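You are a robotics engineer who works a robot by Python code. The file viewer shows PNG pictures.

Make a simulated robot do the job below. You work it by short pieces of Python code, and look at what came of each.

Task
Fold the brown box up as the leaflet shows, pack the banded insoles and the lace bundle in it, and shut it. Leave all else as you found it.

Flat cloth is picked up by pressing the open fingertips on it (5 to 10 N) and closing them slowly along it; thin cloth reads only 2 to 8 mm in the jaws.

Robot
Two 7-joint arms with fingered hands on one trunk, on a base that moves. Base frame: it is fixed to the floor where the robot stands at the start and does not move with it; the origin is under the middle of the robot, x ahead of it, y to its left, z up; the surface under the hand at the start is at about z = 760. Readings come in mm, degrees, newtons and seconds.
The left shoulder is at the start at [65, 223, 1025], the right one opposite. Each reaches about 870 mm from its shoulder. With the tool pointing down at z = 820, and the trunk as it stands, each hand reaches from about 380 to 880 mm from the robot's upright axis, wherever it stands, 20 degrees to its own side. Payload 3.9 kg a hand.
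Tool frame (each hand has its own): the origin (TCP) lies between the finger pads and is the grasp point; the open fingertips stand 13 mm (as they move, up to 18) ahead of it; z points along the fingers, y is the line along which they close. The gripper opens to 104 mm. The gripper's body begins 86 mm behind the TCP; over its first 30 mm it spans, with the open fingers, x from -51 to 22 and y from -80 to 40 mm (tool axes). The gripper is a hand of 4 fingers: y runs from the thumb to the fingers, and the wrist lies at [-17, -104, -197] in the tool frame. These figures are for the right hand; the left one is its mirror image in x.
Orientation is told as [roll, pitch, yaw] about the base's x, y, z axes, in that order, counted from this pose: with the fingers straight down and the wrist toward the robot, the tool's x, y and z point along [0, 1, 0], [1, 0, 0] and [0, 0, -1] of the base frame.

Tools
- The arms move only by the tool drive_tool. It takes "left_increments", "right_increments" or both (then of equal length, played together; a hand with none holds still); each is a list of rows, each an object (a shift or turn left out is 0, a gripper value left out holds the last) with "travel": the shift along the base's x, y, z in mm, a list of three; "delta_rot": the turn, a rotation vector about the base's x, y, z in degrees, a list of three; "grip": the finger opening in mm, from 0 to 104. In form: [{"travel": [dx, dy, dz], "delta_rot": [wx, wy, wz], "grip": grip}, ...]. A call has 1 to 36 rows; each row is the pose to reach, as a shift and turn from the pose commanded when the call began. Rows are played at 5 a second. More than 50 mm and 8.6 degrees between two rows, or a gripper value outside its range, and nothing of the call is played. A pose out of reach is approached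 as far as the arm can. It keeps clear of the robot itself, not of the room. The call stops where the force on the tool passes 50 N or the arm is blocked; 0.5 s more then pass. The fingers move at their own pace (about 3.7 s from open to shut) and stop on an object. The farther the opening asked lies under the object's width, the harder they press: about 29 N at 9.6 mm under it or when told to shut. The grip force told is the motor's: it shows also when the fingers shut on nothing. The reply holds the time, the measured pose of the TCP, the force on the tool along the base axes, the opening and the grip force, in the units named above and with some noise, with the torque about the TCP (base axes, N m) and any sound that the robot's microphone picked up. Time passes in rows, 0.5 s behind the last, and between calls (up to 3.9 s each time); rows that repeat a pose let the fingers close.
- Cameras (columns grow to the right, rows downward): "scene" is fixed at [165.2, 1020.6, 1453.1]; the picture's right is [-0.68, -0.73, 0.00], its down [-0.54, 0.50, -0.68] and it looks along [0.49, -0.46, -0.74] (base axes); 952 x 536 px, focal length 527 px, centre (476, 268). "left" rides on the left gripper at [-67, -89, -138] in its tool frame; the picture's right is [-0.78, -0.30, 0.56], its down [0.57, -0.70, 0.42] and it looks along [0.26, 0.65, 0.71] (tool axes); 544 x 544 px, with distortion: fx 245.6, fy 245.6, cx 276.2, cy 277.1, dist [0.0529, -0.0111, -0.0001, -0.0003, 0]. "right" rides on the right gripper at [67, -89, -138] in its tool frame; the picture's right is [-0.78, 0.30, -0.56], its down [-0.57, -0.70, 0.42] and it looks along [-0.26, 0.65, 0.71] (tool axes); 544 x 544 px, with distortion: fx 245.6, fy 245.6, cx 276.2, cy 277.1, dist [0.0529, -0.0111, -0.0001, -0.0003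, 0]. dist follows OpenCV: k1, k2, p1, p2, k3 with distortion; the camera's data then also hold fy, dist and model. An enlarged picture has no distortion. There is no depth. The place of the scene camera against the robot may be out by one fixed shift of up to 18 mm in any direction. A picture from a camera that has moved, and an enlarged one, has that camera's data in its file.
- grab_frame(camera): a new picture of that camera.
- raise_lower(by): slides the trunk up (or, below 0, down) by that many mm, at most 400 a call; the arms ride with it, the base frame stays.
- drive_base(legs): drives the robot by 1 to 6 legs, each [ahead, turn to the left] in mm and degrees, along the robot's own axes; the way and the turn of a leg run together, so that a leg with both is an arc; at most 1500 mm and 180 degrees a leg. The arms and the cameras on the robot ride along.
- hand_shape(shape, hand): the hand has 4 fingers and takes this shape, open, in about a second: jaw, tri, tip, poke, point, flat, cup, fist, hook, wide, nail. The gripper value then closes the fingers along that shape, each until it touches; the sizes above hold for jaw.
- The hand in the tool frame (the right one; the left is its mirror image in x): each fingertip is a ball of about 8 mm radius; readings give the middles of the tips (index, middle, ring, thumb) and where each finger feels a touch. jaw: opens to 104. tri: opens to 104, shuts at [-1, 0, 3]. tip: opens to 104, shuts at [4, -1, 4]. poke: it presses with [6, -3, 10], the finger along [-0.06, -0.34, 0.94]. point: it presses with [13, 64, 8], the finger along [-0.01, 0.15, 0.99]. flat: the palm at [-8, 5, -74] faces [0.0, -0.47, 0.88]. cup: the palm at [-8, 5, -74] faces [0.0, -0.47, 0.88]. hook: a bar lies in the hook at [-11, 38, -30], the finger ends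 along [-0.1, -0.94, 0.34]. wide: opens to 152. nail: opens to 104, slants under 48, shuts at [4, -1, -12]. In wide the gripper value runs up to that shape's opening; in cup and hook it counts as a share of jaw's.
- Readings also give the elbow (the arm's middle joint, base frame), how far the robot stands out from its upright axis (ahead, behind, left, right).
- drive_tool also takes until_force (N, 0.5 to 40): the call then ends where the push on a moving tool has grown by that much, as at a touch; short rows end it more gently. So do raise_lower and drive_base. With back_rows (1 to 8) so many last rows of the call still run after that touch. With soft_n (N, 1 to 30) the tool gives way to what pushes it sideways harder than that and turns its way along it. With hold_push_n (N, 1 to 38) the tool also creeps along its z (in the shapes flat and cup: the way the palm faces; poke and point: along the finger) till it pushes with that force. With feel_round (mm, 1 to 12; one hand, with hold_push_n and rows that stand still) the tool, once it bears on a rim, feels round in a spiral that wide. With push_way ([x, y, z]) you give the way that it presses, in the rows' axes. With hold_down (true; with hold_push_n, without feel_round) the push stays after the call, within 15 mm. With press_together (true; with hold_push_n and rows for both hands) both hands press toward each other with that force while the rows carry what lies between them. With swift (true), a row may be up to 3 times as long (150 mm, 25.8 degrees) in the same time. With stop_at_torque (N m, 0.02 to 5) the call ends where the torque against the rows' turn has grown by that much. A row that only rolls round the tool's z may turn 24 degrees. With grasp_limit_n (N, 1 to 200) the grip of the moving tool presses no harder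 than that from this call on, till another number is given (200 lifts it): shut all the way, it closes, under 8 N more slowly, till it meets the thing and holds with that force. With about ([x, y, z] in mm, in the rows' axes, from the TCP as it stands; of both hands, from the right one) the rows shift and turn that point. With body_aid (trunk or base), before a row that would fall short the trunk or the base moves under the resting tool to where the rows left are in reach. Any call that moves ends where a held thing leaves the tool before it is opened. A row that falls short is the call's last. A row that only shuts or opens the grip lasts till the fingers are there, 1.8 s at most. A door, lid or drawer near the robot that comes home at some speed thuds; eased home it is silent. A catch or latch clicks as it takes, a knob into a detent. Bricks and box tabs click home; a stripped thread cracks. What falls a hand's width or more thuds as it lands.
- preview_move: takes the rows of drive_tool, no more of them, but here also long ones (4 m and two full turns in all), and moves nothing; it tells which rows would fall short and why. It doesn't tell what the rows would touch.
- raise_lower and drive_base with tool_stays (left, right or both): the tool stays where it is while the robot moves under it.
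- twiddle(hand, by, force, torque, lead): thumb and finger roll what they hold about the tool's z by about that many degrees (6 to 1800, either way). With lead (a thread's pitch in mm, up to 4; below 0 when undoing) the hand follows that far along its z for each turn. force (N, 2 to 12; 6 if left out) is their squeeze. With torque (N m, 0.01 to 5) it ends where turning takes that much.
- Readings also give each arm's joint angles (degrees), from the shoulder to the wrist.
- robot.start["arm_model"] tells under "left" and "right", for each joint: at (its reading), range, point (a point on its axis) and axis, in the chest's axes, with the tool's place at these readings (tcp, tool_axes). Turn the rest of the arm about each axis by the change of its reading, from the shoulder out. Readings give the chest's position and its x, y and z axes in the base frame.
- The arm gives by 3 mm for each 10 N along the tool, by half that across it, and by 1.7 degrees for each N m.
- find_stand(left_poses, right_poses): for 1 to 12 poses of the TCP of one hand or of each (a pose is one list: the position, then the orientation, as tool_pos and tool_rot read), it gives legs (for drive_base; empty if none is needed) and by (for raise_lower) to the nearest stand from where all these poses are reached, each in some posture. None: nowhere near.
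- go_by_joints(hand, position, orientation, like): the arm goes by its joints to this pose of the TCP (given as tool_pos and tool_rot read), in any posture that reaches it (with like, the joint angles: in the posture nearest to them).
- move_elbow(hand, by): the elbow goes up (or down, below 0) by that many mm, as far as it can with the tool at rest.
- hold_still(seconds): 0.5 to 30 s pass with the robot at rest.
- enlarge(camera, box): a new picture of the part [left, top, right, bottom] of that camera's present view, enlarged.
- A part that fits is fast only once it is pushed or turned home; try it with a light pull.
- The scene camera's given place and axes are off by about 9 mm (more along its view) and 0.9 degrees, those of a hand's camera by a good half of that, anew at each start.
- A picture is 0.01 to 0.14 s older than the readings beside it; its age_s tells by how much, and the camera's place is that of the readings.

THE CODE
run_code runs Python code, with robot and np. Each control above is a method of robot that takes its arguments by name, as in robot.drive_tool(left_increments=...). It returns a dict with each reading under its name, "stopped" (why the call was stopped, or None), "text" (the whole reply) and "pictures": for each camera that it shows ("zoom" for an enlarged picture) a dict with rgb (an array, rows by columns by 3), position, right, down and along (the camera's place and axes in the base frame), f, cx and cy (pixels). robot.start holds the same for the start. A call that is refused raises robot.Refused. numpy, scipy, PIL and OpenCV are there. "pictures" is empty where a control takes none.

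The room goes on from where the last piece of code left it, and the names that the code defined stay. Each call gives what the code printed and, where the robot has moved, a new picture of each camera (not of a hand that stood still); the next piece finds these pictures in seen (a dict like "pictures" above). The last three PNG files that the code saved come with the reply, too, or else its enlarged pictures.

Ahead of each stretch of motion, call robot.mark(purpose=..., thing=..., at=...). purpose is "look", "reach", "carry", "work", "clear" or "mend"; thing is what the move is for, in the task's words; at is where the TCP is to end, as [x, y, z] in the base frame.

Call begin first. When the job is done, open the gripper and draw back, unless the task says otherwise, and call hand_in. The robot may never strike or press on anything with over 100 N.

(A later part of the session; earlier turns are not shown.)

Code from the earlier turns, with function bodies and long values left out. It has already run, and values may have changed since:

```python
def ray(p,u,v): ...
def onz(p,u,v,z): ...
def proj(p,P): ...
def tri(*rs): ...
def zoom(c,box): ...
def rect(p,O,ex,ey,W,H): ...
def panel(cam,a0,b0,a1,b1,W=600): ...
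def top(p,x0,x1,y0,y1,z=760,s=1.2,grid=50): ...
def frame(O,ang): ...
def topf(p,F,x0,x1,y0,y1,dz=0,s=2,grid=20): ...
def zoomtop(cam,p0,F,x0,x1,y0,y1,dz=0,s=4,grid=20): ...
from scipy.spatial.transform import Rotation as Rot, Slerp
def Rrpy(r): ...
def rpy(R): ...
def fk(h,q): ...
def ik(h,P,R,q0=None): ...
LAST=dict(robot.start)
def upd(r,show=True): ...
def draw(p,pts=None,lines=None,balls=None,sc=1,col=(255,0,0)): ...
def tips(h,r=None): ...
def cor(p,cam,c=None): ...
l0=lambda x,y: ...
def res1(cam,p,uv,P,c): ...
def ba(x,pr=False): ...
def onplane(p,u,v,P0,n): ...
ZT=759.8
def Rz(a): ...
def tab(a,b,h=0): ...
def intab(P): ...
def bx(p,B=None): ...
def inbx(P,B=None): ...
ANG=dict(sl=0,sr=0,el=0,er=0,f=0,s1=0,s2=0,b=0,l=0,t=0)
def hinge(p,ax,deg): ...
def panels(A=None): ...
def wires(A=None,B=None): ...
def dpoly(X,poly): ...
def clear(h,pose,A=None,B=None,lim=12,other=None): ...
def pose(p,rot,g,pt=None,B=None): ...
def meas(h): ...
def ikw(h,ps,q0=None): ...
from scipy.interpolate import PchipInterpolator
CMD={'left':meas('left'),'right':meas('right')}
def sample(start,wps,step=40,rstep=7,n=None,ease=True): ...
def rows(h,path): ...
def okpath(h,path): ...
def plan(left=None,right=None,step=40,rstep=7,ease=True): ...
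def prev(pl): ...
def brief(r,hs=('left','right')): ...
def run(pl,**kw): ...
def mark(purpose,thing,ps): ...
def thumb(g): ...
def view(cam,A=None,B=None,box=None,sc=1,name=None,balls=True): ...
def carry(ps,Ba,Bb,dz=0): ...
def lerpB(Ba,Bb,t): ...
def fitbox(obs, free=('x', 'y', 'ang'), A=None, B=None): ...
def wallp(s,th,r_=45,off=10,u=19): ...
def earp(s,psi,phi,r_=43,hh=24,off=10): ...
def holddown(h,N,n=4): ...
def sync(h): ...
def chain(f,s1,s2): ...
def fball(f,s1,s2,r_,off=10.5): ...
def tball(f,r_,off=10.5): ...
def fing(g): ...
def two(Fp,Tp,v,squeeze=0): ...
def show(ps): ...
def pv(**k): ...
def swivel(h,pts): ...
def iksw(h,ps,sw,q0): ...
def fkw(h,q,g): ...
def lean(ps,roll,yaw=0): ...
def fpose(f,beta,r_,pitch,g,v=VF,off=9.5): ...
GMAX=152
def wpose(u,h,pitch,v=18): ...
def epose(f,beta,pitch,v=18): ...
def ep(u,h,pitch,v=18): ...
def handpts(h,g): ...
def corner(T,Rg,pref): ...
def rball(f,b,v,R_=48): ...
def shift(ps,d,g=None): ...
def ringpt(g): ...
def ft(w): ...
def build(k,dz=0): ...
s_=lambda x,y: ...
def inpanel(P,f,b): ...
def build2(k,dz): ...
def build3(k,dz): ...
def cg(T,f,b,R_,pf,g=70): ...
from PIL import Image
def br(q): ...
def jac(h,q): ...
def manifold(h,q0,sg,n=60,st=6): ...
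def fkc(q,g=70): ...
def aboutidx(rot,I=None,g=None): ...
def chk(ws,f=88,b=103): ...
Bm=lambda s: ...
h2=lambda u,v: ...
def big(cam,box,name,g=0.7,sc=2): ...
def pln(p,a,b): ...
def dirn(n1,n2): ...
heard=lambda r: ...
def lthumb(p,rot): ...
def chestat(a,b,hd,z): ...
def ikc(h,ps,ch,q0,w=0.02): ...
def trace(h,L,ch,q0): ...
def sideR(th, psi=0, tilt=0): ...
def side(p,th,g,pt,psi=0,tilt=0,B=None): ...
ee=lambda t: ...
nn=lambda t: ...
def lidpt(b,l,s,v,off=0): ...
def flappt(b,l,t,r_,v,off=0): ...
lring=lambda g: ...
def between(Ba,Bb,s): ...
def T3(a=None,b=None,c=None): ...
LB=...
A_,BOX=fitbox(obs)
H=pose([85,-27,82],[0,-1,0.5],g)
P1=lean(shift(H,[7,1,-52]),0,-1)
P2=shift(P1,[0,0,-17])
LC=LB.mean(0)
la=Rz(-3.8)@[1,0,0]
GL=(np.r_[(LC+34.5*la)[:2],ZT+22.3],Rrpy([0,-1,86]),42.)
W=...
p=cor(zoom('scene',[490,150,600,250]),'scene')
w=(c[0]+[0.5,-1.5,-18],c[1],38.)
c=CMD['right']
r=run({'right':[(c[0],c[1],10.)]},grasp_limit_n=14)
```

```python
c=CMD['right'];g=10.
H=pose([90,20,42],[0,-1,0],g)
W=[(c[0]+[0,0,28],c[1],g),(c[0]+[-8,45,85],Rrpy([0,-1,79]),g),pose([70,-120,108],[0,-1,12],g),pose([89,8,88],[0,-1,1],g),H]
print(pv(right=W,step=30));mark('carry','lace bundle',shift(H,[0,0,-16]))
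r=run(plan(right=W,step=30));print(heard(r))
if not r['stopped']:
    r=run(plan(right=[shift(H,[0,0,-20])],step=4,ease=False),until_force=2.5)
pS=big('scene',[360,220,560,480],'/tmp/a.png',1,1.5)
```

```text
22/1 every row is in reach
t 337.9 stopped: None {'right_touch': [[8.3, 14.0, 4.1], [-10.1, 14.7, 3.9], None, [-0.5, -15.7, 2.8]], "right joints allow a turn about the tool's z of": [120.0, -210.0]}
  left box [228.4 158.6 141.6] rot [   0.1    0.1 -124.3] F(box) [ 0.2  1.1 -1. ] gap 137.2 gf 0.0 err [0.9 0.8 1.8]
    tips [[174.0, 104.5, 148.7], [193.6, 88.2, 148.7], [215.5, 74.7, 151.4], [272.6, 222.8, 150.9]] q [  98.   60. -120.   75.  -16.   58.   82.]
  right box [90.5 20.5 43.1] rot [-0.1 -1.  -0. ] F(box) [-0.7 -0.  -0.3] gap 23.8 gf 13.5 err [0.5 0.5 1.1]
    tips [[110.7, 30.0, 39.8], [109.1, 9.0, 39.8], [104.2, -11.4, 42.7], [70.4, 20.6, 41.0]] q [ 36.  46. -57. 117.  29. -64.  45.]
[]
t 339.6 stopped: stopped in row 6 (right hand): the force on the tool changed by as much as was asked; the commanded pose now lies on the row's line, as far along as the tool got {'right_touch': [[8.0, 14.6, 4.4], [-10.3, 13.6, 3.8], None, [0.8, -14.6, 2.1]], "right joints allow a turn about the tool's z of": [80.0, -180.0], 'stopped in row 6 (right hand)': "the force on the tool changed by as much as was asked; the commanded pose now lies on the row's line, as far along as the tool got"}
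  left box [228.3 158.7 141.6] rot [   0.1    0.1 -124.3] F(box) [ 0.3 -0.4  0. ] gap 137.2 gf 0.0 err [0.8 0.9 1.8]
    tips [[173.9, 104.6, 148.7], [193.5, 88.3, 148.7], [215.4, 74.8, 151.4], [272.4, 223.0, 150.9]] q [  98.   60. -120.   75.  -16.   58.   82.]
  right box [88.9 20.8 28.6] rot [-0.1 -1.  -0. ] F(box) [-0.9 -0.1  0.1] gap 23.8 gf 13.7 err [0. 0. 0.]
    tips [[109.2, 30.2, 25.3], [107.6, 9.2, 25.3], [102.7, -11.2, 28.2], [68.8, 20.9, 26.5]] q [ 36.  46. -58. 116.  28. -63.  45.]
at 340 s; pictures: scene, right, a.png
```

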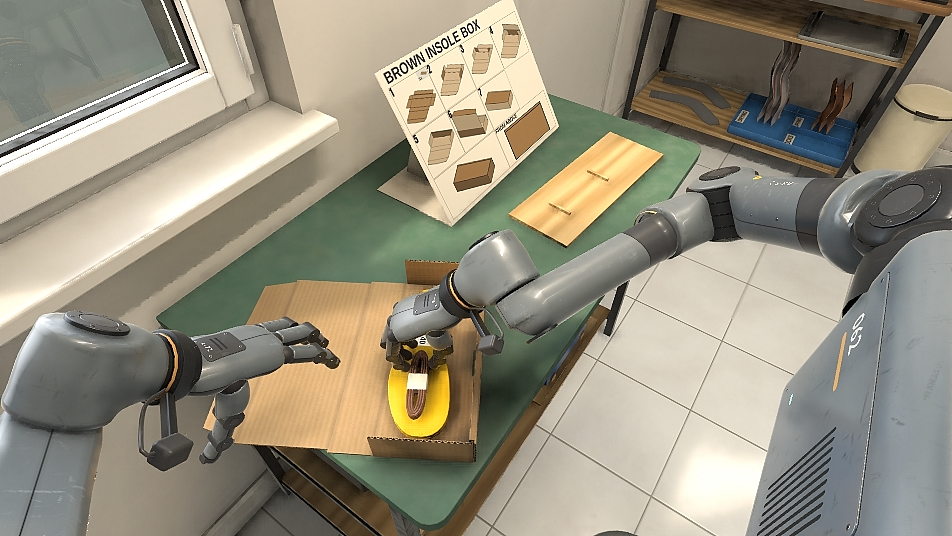

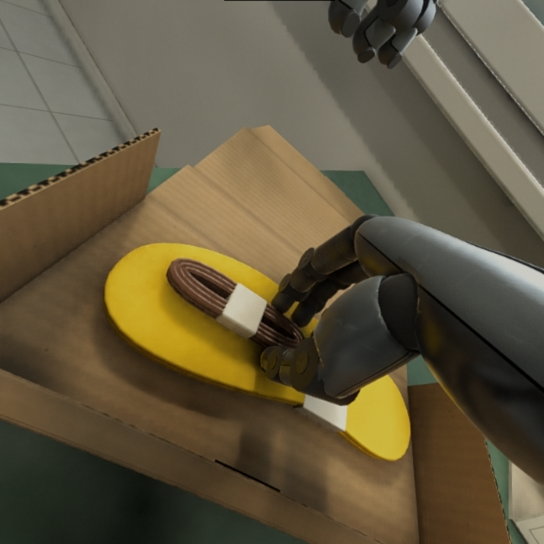

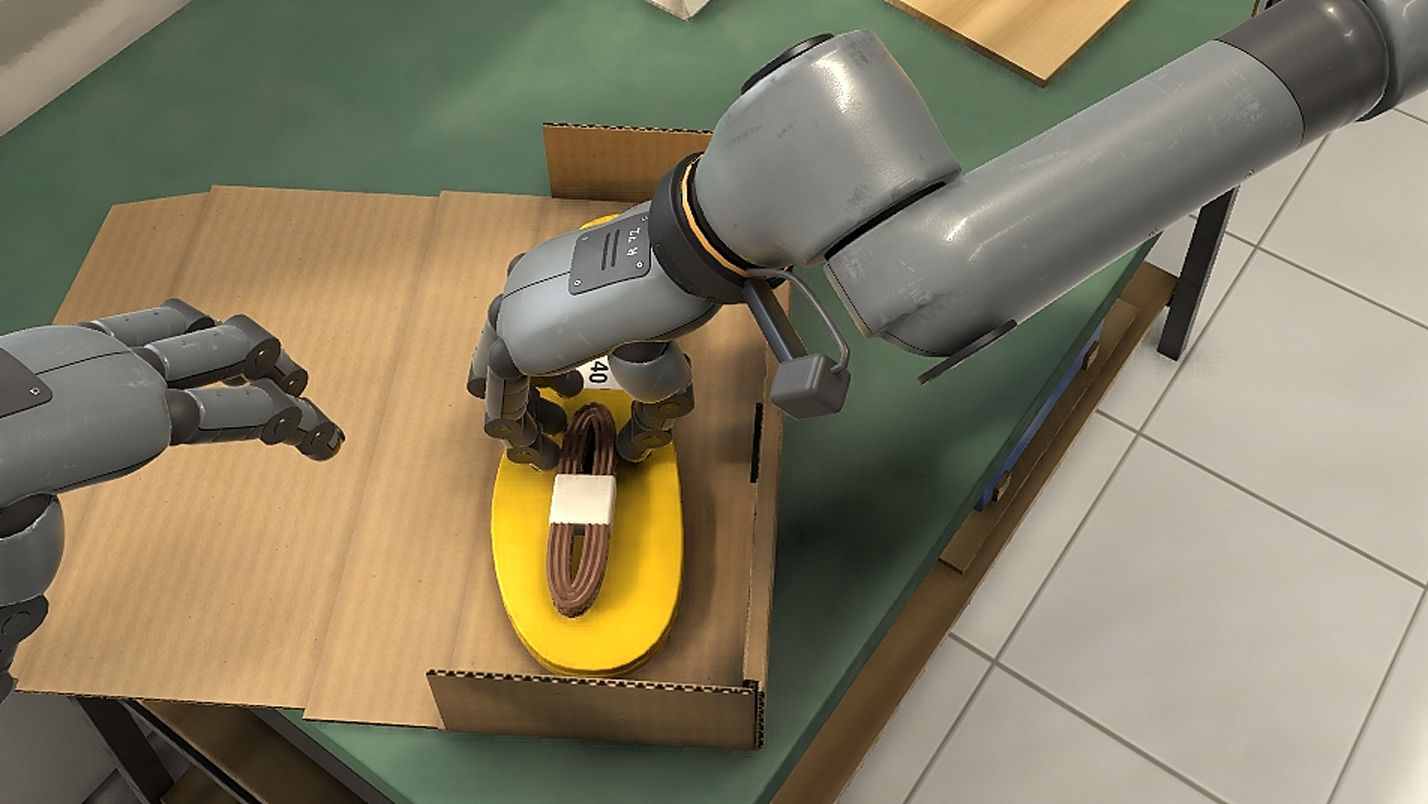

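```python
c=CMD['right'];mark('clear','lace bundle',shift(c,[0,0,60]))
r=run({'right':[shift(c,[0,0,0],38.)]*2},grasp_limit_n=200);print(heard(r))
GF=56.
def flapw(t,r_=44,v=112,off=-10,k=0.3,psi=12): return side(flappt(0,0,t,r_,v,off),t*k,GF,lring(GF),psi,0)
PRE=flapw(0,v=160,off=-18)
def wg(w,g): return (w[0],w[1],float(g))
for nm,W in dict(A=[side([290,200,130],110,138,[0,0,0],20,0),side([360,210,90],50,138,[0,0,0],15),wg(shift(PRE,[0,25,20]),138)],
   B=[pose([280,200,140],[-30,-10,-50],138),side([360,210,90],55,138,[0,0,0],0),wg(shift(PRE,[0,25,20]),138)],
   C=[pose([280,200,140],[-45,-30,-50],138),side([360,210,90],55,138,[0,0,0],10),wg(shift(PRE,[0,25,20]),138)]).items():
    print(nm,pv(left=W))
ch=(np.array(LAST['chest position']),np.array(LAST['chest axes']).T)
trace('left',[('pre',PRE)]+[(t,flapw(t)) for t in (0,70,135)],ch,[43,10,30,67,40,-83,105]);
```

```text
t 341.4 stopped: None {'left_mean force': [-0.08, -0.02, 0.05], 'right_mean force': [0.29, -0.04, 1.34], 'right_touch': [None, None, None, [3.3, -34.7, 13.1]], "right joints allow a turn about the tool's z of": [80.0, -180.0]}
  left box [228.3 158.6 141.7] rot [   0.1    0.1 -124.3] F(box) [ 0.8  0.1 -0.8] gap 137.2 gf 0.1 err [0.8 0.9 1.9]
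    tips [[174.0, 104.6, 148.8], [193.6, 88.3, 148.8], [215.5, 74.7, 151.5], [272.5, 222.9, 151.0]] q [  98.   60. -120.   75.  -16.   58.   82.]
  right box [89.2 20.6 29.1] rot [-0.1 -0.9 -0. ] F(box) [-0.4 -0.3  2.2] gap 38.0 gf 0.1 err [ 0.3 -0.1  0.5]
    tips [[116.4, 29.1, 24.6], [116.1, 9.3, 25.4], [115.8, -12.0, 29.1], [59.8, 20.7, 25.3]] q [ 36.  46. -58. 116.  28. -63.  45.]
[]
A 288/8 left hand would fall short: row 32, 33, 34, 35 (row 32: the arm is stretched; short by 6.0 mm and 25.0 degrees; another posture of the arm reaches the last pose; with body_aid the robot looks for a place from which the rows are in reach)
B 221/7 left hand would fall short: row 28, 29, 30, 31, 32 (row 28: the arm is stretched; short by 6.0 mm and 25.0 degrees; another posture of the arm reaches the last pose; with body_aid the robot looks for a place from which the rows are in reach)
C 229/7 left hand would fall short: row 29, 30, 31, 32 (row 29: the arm is stretched; short by 7.0 mm and 35.0 degrees; another posture of the arm reaches the last pose; with body_aid the robot looks for a place from which the rows are in reach)
   pre [ 37.   5.  29.  63.  39. -76. 111.] err 0.0 elbow [-120.   99.  153.] wrist [196. 250. 124.]
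   0 [ 40.   3.  25.  59.  38. -72. 114.] err 0.0 elbow [-107.   88.  164.] wrist [221. 209. 132.]
   70 [ 26.  -2.  16.  85.  35. -65. 110.] err 0.0 elbow [-169.   67.  117.] wrist [162. 173. 161.]
   135 [  9.  -3.   3. 101.  33. -48. 100.] err 0.0 elbow [-251.   62.   84.] wrist [ 90. 129. 130.]
at 341 s; pictures: scene, right
```

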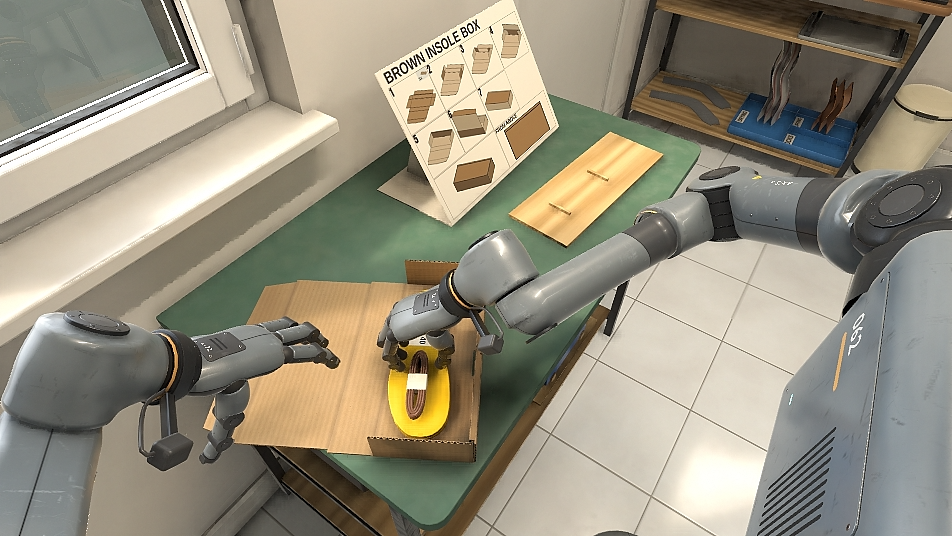

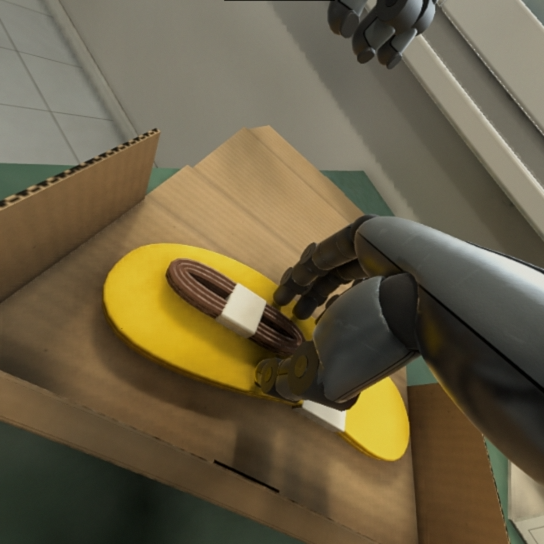

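```python
def sample(start,wps,step=40,rstep=7,n=None,ease=True):
    W=[start]+list(wps);P=np.array([w[0] for w in W]);G=np.array([w[2] for w in W],float)
    Q=np.array([Rot.from_matrix(w[1]@start[1].T).as_quat() for w in W])
    for i in range(1,len(Q)):
        if Q[i]@Q[i-1]<0: Q[i]*=-1
    d=[max(np.linalg.norm(W[i+1][0]-W[i][0])/step,np.degrees(Rot.from_matrix(W[i+1][1]@W[i][1].T).magnitude())/rstep,abs(G[i+1]-G[i])/6.0,1e-3) for i in range(len(W)-1)]
    s=np.r_[0,np.cumsum(d)]
    if n is None: n=max(1,int(np.ceil(s[-1]*1.08))+(2 if ease and s[-1]>2 else 0))
    w=np.ones(n)
    if ease and n>=5: w[[0,-1]]=0.35;w[[1,-2]]=0.75
    t=np.cumsum(w)/w.sum()*s[-1]
    f=PchipInterpolator(s,np.c_[P,Q,G])(t)
    return [(x[:3],Rot.from_quat(x[3:7]).as_matrix()@start[1],float(np.clip(x[7],0,GMAX))) for x in f]
FL=[wg(flapw(t),138) for t in(0,45,90,135)]
OPT=dict(A=[side([290,200,130],110,138,[0,0,0],20,0),side([360,210,90],50,138,[0,0,0],15),wg(shift(PRE,[0,25,20]),138)],
   B=[pose([280,200,140],[-30,-10,-50],138),side([360,210,90],55,138,[0,0,0],0),wg(shift(PRE,[0,25,20]),138)],
   D=[side([270,200,130],130,138,[0,0,0],0,-10),side([330,210,100],65,138,[0,0,0],10),wg(shift(PRE,[0,25,20]),138)],
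   E=[side([270,200,130],115,138,[0,0,0],-35,-20),side([330,210,100],60,138,[0,0,0],-15),wg(shift(PRE,[0,25,20]),138)])
for nm,W in OPT.items(): print(nm,pv(left=W+FL))
qa=np.array(LAST['left_joint angles']);TG=shift(PRE,[0,35,60]);qb,e=ikc('left',TG,ch,[37,15,29,63,45,-76,111]);print(qb,e)
for s in np.linspace(0,1,9):
    w=fkw('left',qa*(1-s)+qb*s,104.);print(show(w),intab(w[0]).round(0),clear('left',w,lim=50,other=CMD['right']))
```

```text
A 52/2 left hand would fall short: row 18, 20, 21, 22, 23 (row 18: joint 3 at its end (1 is at the shoulder); short by 13.0 mm and 274.0 degrees; another posture of the arm reaches the last pose; with body_aid the robot looks for a place from which the rows are in reach)
B 47/2 left hand would fall short: row 16 (row 16: the arm is stretched; short by 11.0 mm and 265.0 degrees; another posture of the arm reaches the last pose; with body_aid the robot looks for a place from which the rows are in reach)
D 50/2 left hand would fall short: row 17 (row 17: joint 3 at its end (1 is at the shoulder); short by 13.0 mm and 259.0 degrees; another posture of the arm reaches the last pose; with body_aid the robot looks for a place from which the rows are in reach)
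E 48/2 every row is in reach
[ 32.9   9.8  24.1  75.3  45.  -83.6 119.5] 0.004444036217858739
(array([226.5, 158.1, 142.4]), array([   0.3,    0.1, -124.3]), 104.0) [200.  21. 142.] []
(array([207.5,  13.4, 200.3]), array([   7.2,  -18.9, -113.7]), 104.0) [ 259. -112.  200.] []
(array([205.2, -80.2, 288.1]), array([ -0.5, -39.2, -94.7]), 104.0) [ 306. -193.  288.] []
(array([ 241.1, -113.3,  371.3]), array([-31.5, -49.1, -56.1]), 104.0) [ 354. -203.  371.] []
(array([311.7, -92.1, 412. ]), array([-64.3, -35.5, -17.6]), 104.0) [ 403. -148.  412.] []
(array([390.2, -33.3, 388.4]), array([-77.9,  -7.5,   1.1]), 104.0) [440. -57. 388.] []
(array([442.5,  44. , 305.9]), array([-82.1,  24.8,  10.4]), 104.0) [444.  37. 306.] []
(array([446. , 124.7, 192. ]), array([-82.4,  57.9,  16.4]), 104.0) [405. 107. 192.] []
(array([399. , 201.8,  79.3]), array([-159.2,   90. ,  -57.2]), 104.0) [325. 149.  79.] []
at 341 s; pictures: scene
```

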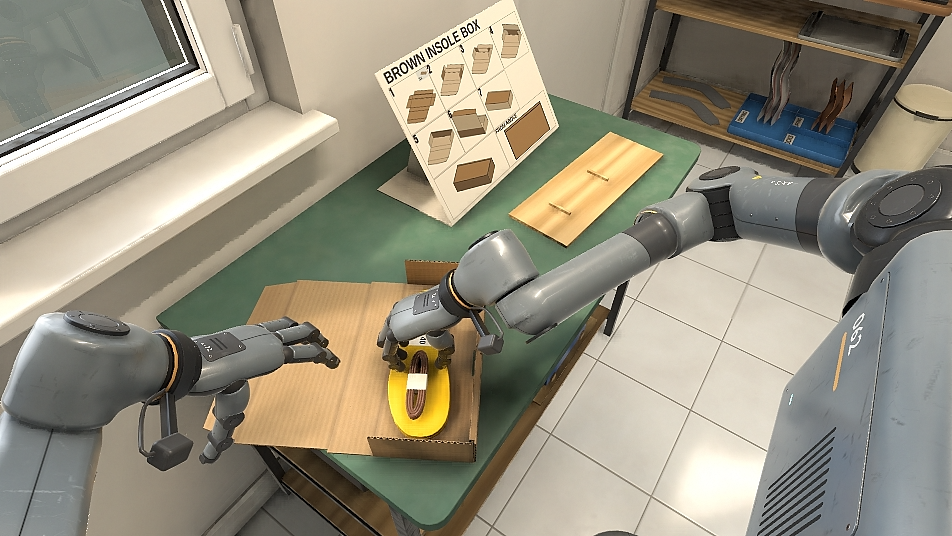

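```python
def rows(h,path):
    c=CMD[h];o=[];last=np.zeros(3)
    for p,R,g in path:
        v=np.degrees(Rot.from_matrix(R@c[1].T).as_rotvec());m=np.linalg.norm(v)
        if m>1e-6:
            v2=v*(m-360)/m
            if np.linalg.norm(v2-last)<np.linalg.norm(v-last): v=v2
        last=v;o.append(dict(travel=(p-c[0]).round(2).tolist(),delta_rot=v.round(3).tolist(),grip=round(g,1)))
    return o
def lidw(b,l,g=0,s=109,v=128,off=0,psi=5): return side(lidpt(b,l,s,v,off),b+l,g,[0,0,3.5],psi,0)
LW=[wg(w,138) for w in [flapw(100,v=165),lidw(0,0,v=170),lidw(0,0),lidw(30,0),lidw(60,0),lidw(90,0),lidw(90,25),lidw(88,55),lidw(88,55,v=180),pose([130,200,130],[10,-60,-90],80),pose([160,75,45],[0,-10,-90],90)]]
for nm,W in OPT.items():
    print(nm,pv(left=W+FL+LW))
    print('    ',[clear('left',wg(w,70),lim=25) for w in plan(left=W)['left'][::3]])
```

```text
A 103/3 every row is in reach
     [[], [], [], [], [], [], [], [], [], [], [], [], [], [], []]
B 98/3 every row is in reach
     [[], [], [], [], [], [], [], [], [], [], [], [], []]
D 100/3 every row is in reach
     [[], [], [], [], [], [], [], [], [], [], [], [], [], []]
E 98/3 every row is in reach
     [[], [], [], [], [], [], [], [], [], [], [], [], []]
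at 341 s; pictures: scene
```

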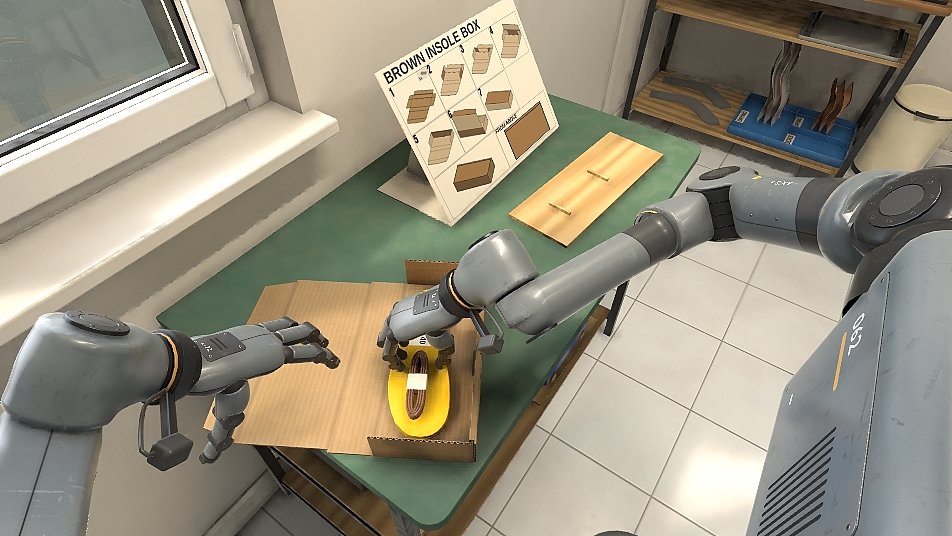

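```python
def flapw(t,r_=43,v=112,off=-10,k=0.3): return side(flappt(0,0,t,r_,v,off),t*k,GF,lring(GF),12*max(0,1-t/90),0)
PRE=flapw(0,v=150,off=-19)
HOLD=pose([263,52,13],[0,4,0],70.,fing(70))
for t in(0,45,90,135): print(t,clear('left',flapw(t),dict(t=t),lim=10,other=HOLD),clear('right',HOLD,dict(t=t),lim=10))
mark('reach','brown box',PRE)
r=upd(robot.hand_shape(shape='jaw',hand='left'),False);GMAX=104;CMD['left']=(meas('left')[0],CMD['left'][1],104.);sync('right')
WL=[pose([280,200,140],[-30,-10,-50],85),side([360,205,85],55,68,[0,0,0],0),shift(PRE,[0,22,8]),PRE]
c=CMD['right'];WR=[shift(c,[0,0,25]),pose([160,30,62],[0,2,0],55.),shift(HOLD,[0,0,14])]
pl=plan(left=WL,right=WR);print(pv(left=WL,right=WR),[x for a,b in zip(pl['left'],pl['right']) for x in clear('left',a,lim=8,other=b)])
r=run(pl);print(heard(r))
view('scene',box=[100,220,500,520],sc=2,name='/tmp/a.png');view('left',sc=2,name='/tmp/b.png');
```

```text
0 ['flap-ring 0'] ['back-thumb 9', 'lid-index 1', 'table-index 2']
45 ['flap-ring1 -2'] ['back-thumb 9', 'lid-index 1', 'table-index 2']
90 ['flap-ring1 -1'] ['back-thumb 9', 'lid-index 1', 'table-index 2']
135 ['flap-ring1 -0', 'HAND-thumb 28'] ['back-thumb 9', 'lid-index 1', 'table-index 2']
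39/2 every row is in reach []
t 351.4 stopped: None {"left joints allow a turn about the tool's z of": [120.0, -30.0], "right joints allow a turn about the tool's z of": [90.0, -70.0]}
  left box [395.6 157.5  18.5] rot [  7.2  89.8 109. ] F(box) [-0.4 -0.7  0.2] gap 56.7 gf 0.0 err [-2.4  0.7  0.1]
    tips [[406.2, 156.3, -17.5], [385.7, 151.4, -18.0], [363.4, 151.6, -17.7], [396.0, 153.6, 55.9]] q [ 58.  55. -76.  64. 140. -29. 112.]
  right box [221.   51.3  33.6] rot [ 0.1  4.  -0. ] F(box) [0.1 0.6 0.3] gap 70.6 gf 0.1 err [ 0.6 -0.7 -0.1]
    tips [[261.7, 62.1, 26.8], [262.2, 40.5, 26.5], [263.3, 17.8, 29.3], [177.2, 51.6, 33.4]] q [ 55.  24. -61.  82.  40. -63.  38.]
[]
at 351 s; pictures: scene, right, left, a.png, b.png
```

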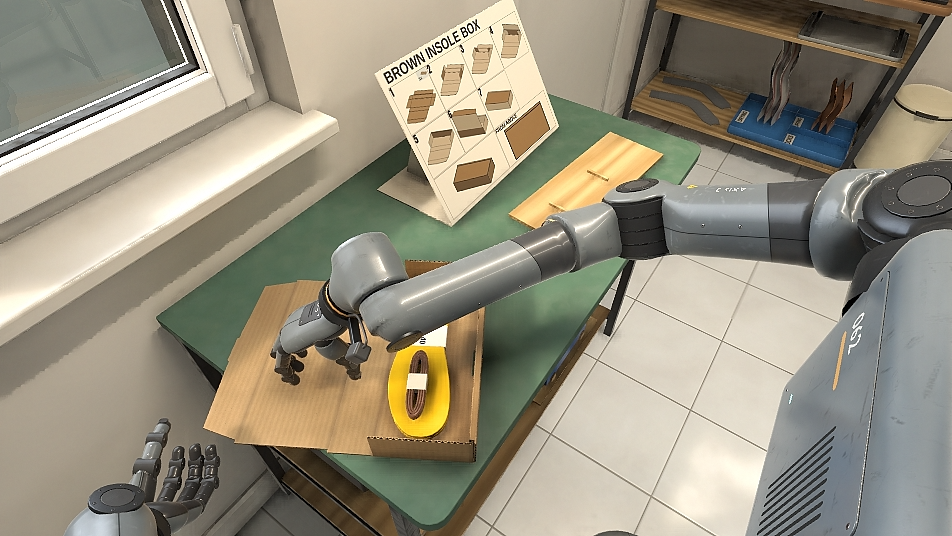

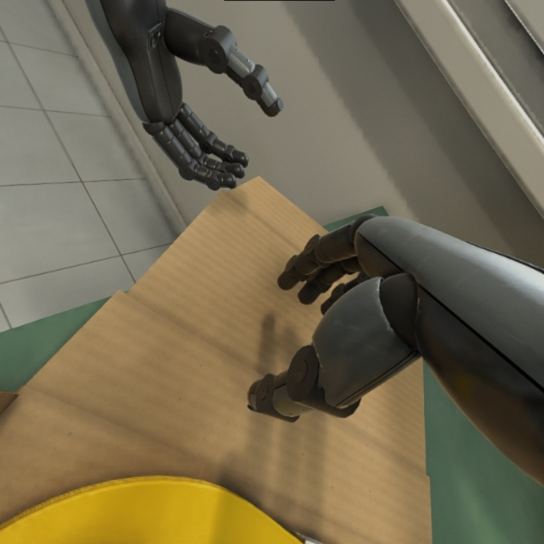

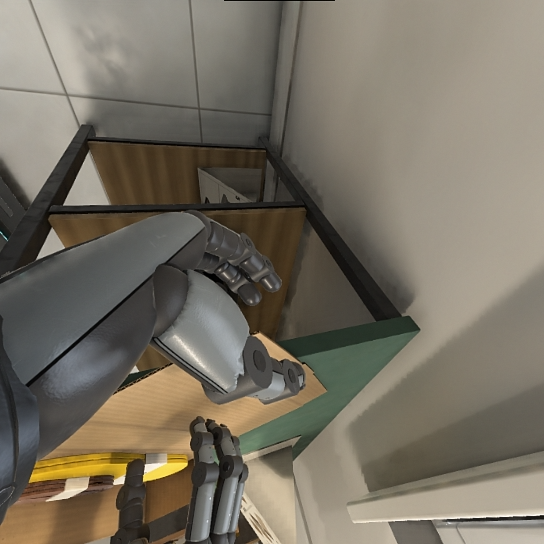

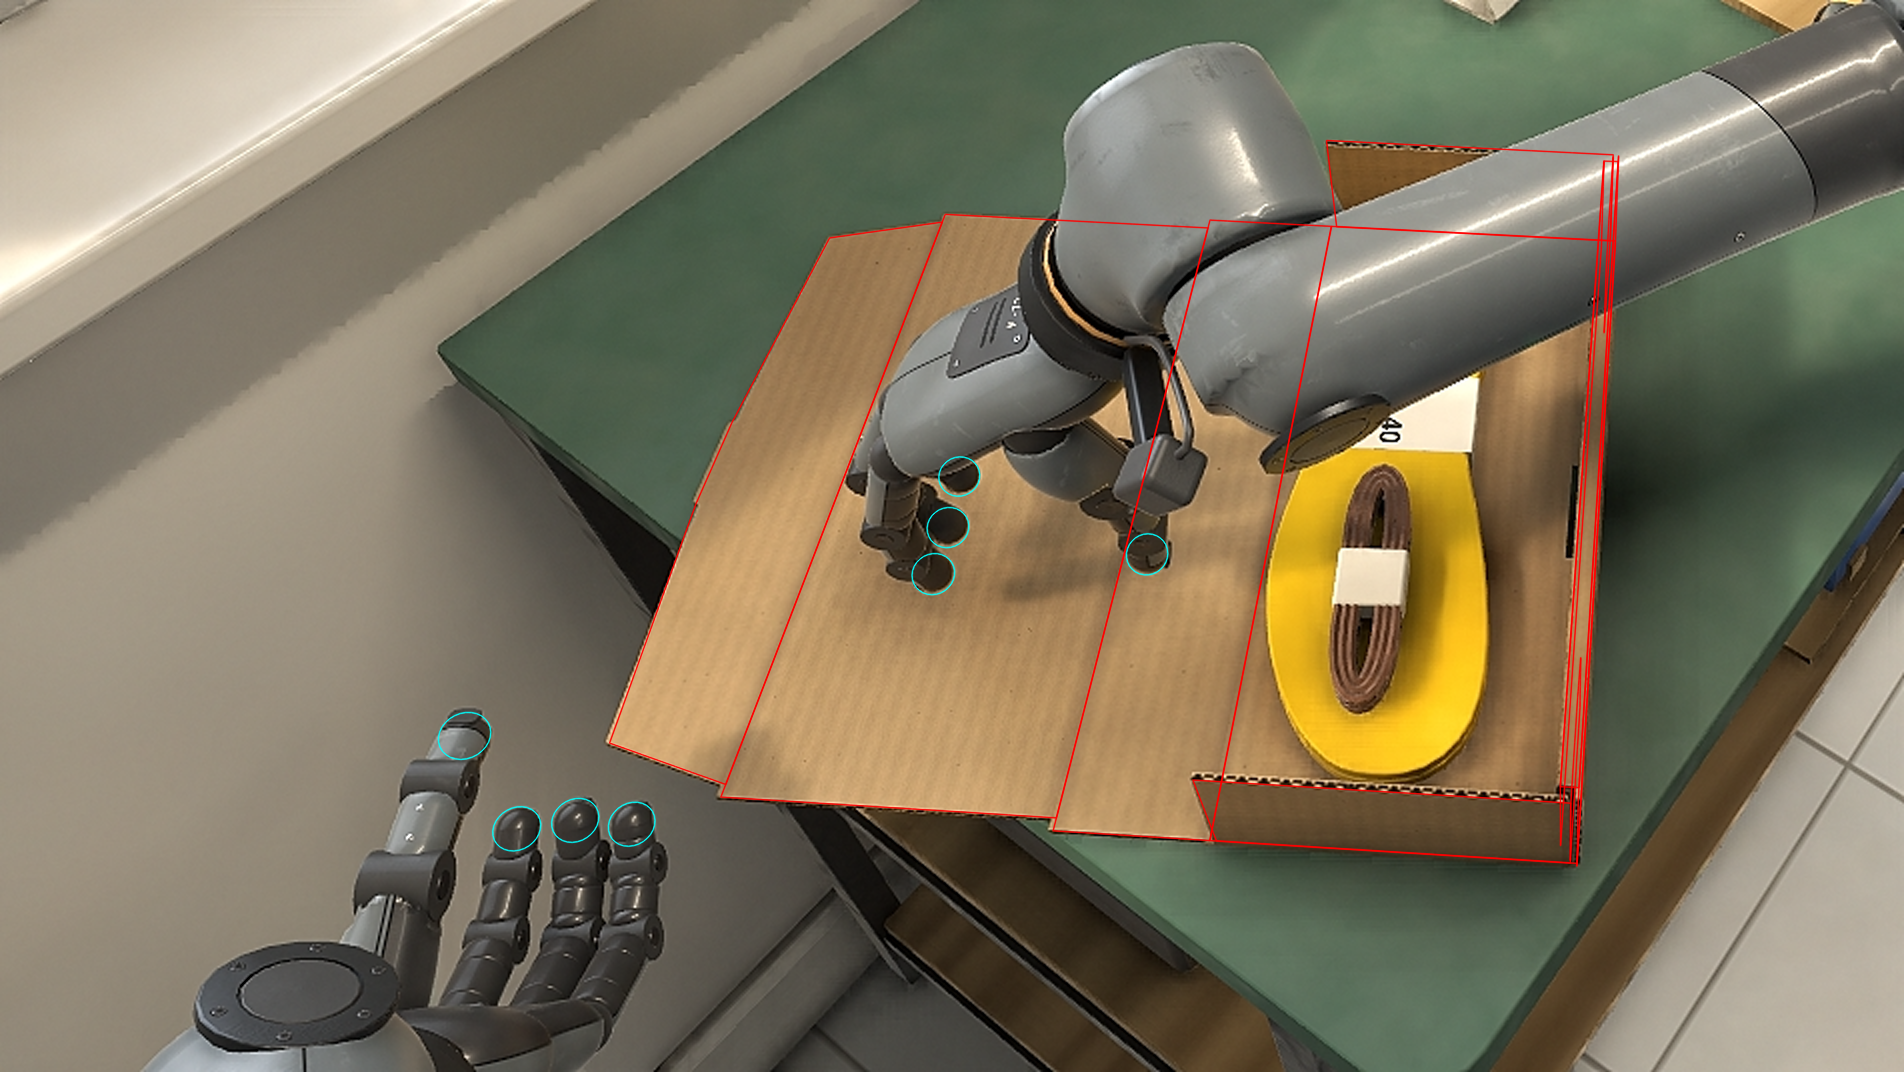

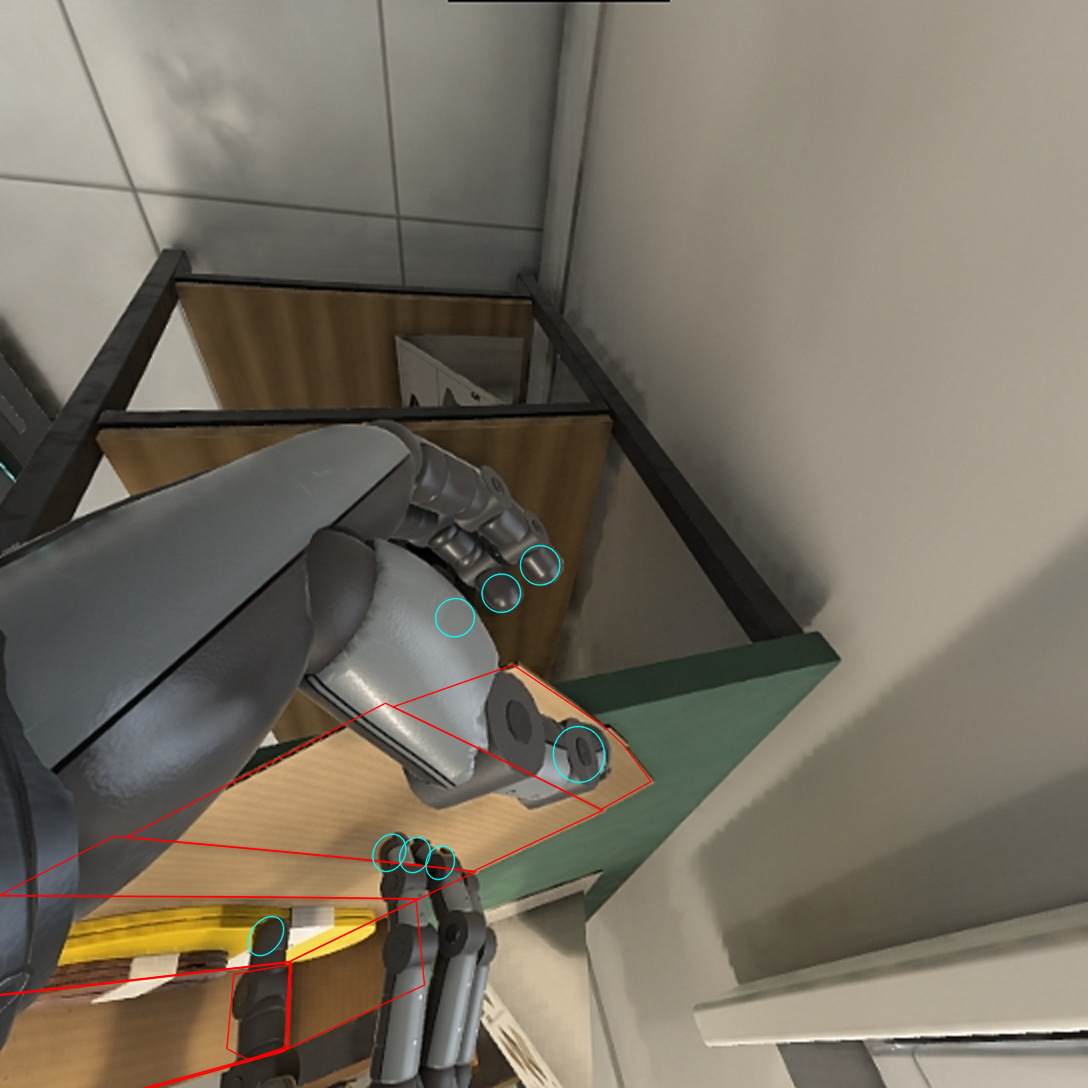

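```python
FL=[flapw(0,off=-17)]+[flapw(t) for t in(8,30,55,80,105,128)]
LW=[flapw(100,v=165),lidw(0,0,30,v=170),lidw(0,0,30),lidw(30,0,30),lidw(60,0,30),lidw(90,0,30),lidw(90,25,30),lidw(88,55,30)]
print(pv(left=FL));print(pv(left=FL+LW));print(LAST['left_elbow'],intab(LAST['left_elbow']))
ch=(np.array(LAST['chest position']),np.array(LAST['chest axes']).T)
def follow(h,path,q):
    q=np.array(q,float)
    for i,ps in enumerate(path):
        P=ch[1].T@(ps[0]-ch[0]);R=ch[1].T@ps[1]
        for _ in range(6):
            p,r_,_2=fk(h,q);q=q-np.linalg.pinv(jac(h,q))@np.r_[p-P,300*Rot.from_matrix(r_@R.T).as_rotvec()]
        if i%6==0: print(i,q.round(0),round(swivel(h,fk(h,q)[2])))
follow('left',plan(left=FL+LW,step=10,rstep=3)['left'],LAST['left_joint angles'])
```

```text
10/1 every row is in reach
40/2 every row is in reach
[158.9, 1158.6, 1059.7] [-102.4  266.7  299.9]
0 [ 58.  54. -75.  63. 140. -29. 112.] 110
6 [ 62.  52. -78.  63. 138. -26. 114.] 110
12 [ 66.  60. -84.  79. 132. -15. 109.] 112
18 [  85.   62. -114.   96.  133.   13.  107.] 131
24 [  76.   71. -104.   98.  118.    6.  115.] 123
30 [ 51.  71. -73.  95. 116. -15. 117.] 105
36 [ 45.  64. -67.  87. 127. -25. 117.] 102
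42 [ 50.  59. -72.  84. 123. -22. 123.] 102
48 [  78.   64. -112.   99.  116.    9.  137.] 128
54 [  97.   61. -131.  108.  139.   29.  110.] 142
60 [ 103.   60. -135.  118.  147.   46.   92.] 145
66 [ 104.   58. -137.  125.  147.   64.   77.] 145
72 [ 101.   53. -137.  130.  143.   82.   61.] 145
78 [  97.   47. -138.  129.  136.   97.   47.] 147
84 [  93.   39. -141.  126.  127.  109.   33.] 150
90 [  89.   32. -145.  120.  119.  118.   19.] 156
at 351 s; pictures: scene
```

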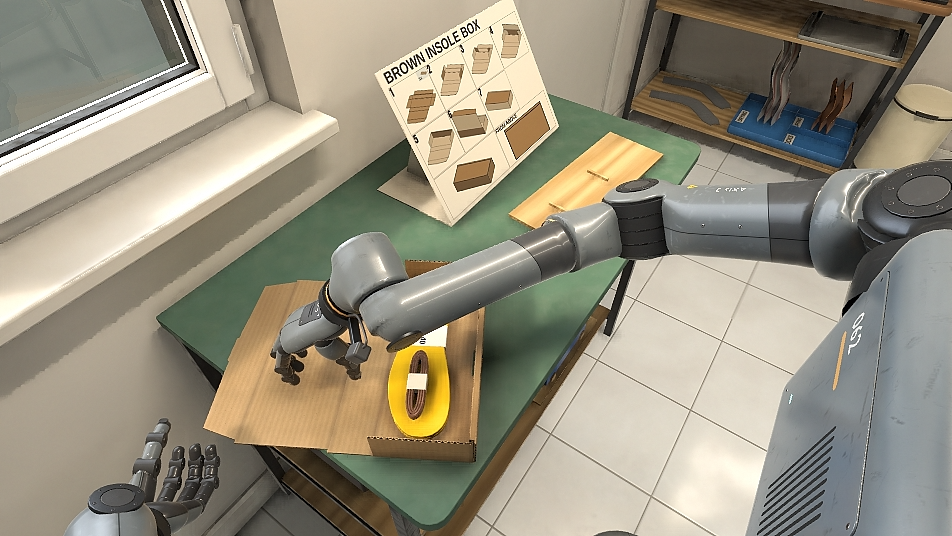

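```python
import inspect
print(ANG,BOX)
p=big('scene',[300,0,800,400],'s0.png') if False else None
r=robot.grab_frame(camera='scene')
from PIL import Image
Image.fromarray(r['pictures']['scene']['rgb']).save('s0.png')
r=robot.grab_frame(camera='left')
Image.fromarray(r['pictures']['left']['rgb']).save('l0.png')
r=robot.grab_frame(camera='right')
Image.fromarray(r['pictures']['right']['rgb']).save('r0.png')
print(r['text'])
```

```text
{'sl': 87, 'sr': 88, 'el': 90, 'er': 90, 'f': 90, 's1': 92, 's2': 88, 'b': 0, 'l': 0, 't': 0} {'O': array([451. , 711.8, 759.8]), 'ang': np.float64(43.542079316091)}
taken
at 351 s; pictures: s0.png, l0.png, r0.png
```

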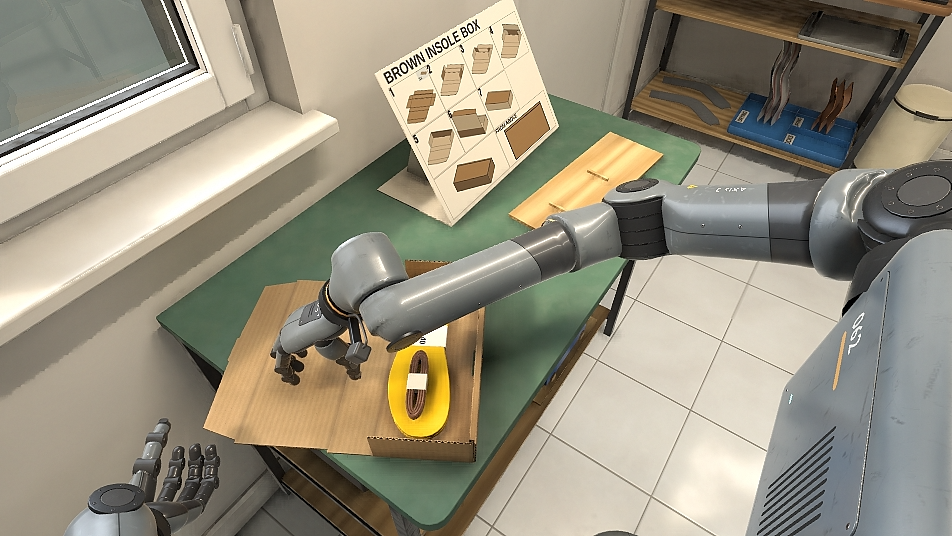

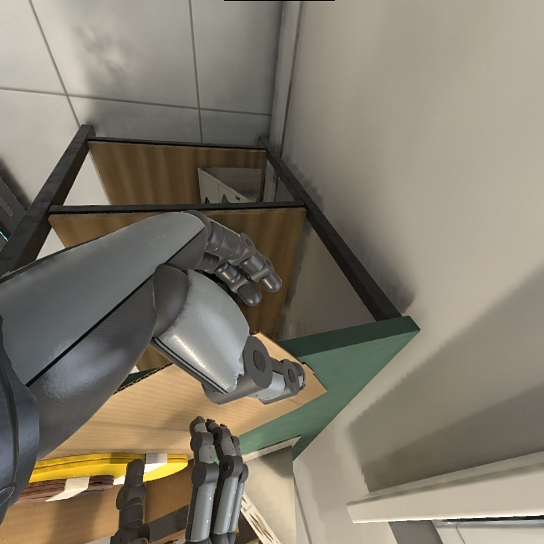

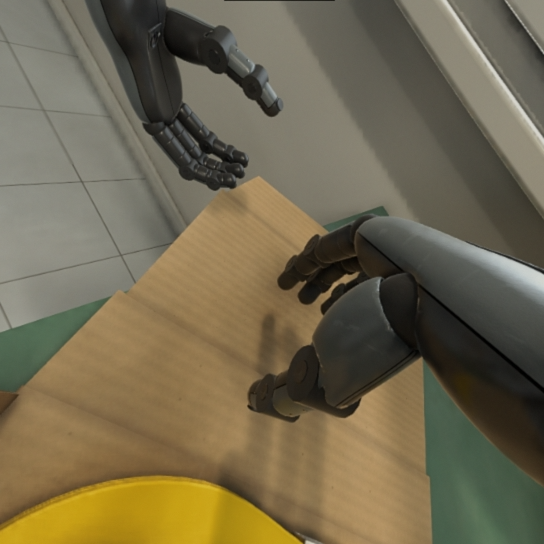

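```python
big('scene',[410,70,570,220],'leaf.png',g=1.0)
```

```text
at 351 s; pictures: leaf.png
```

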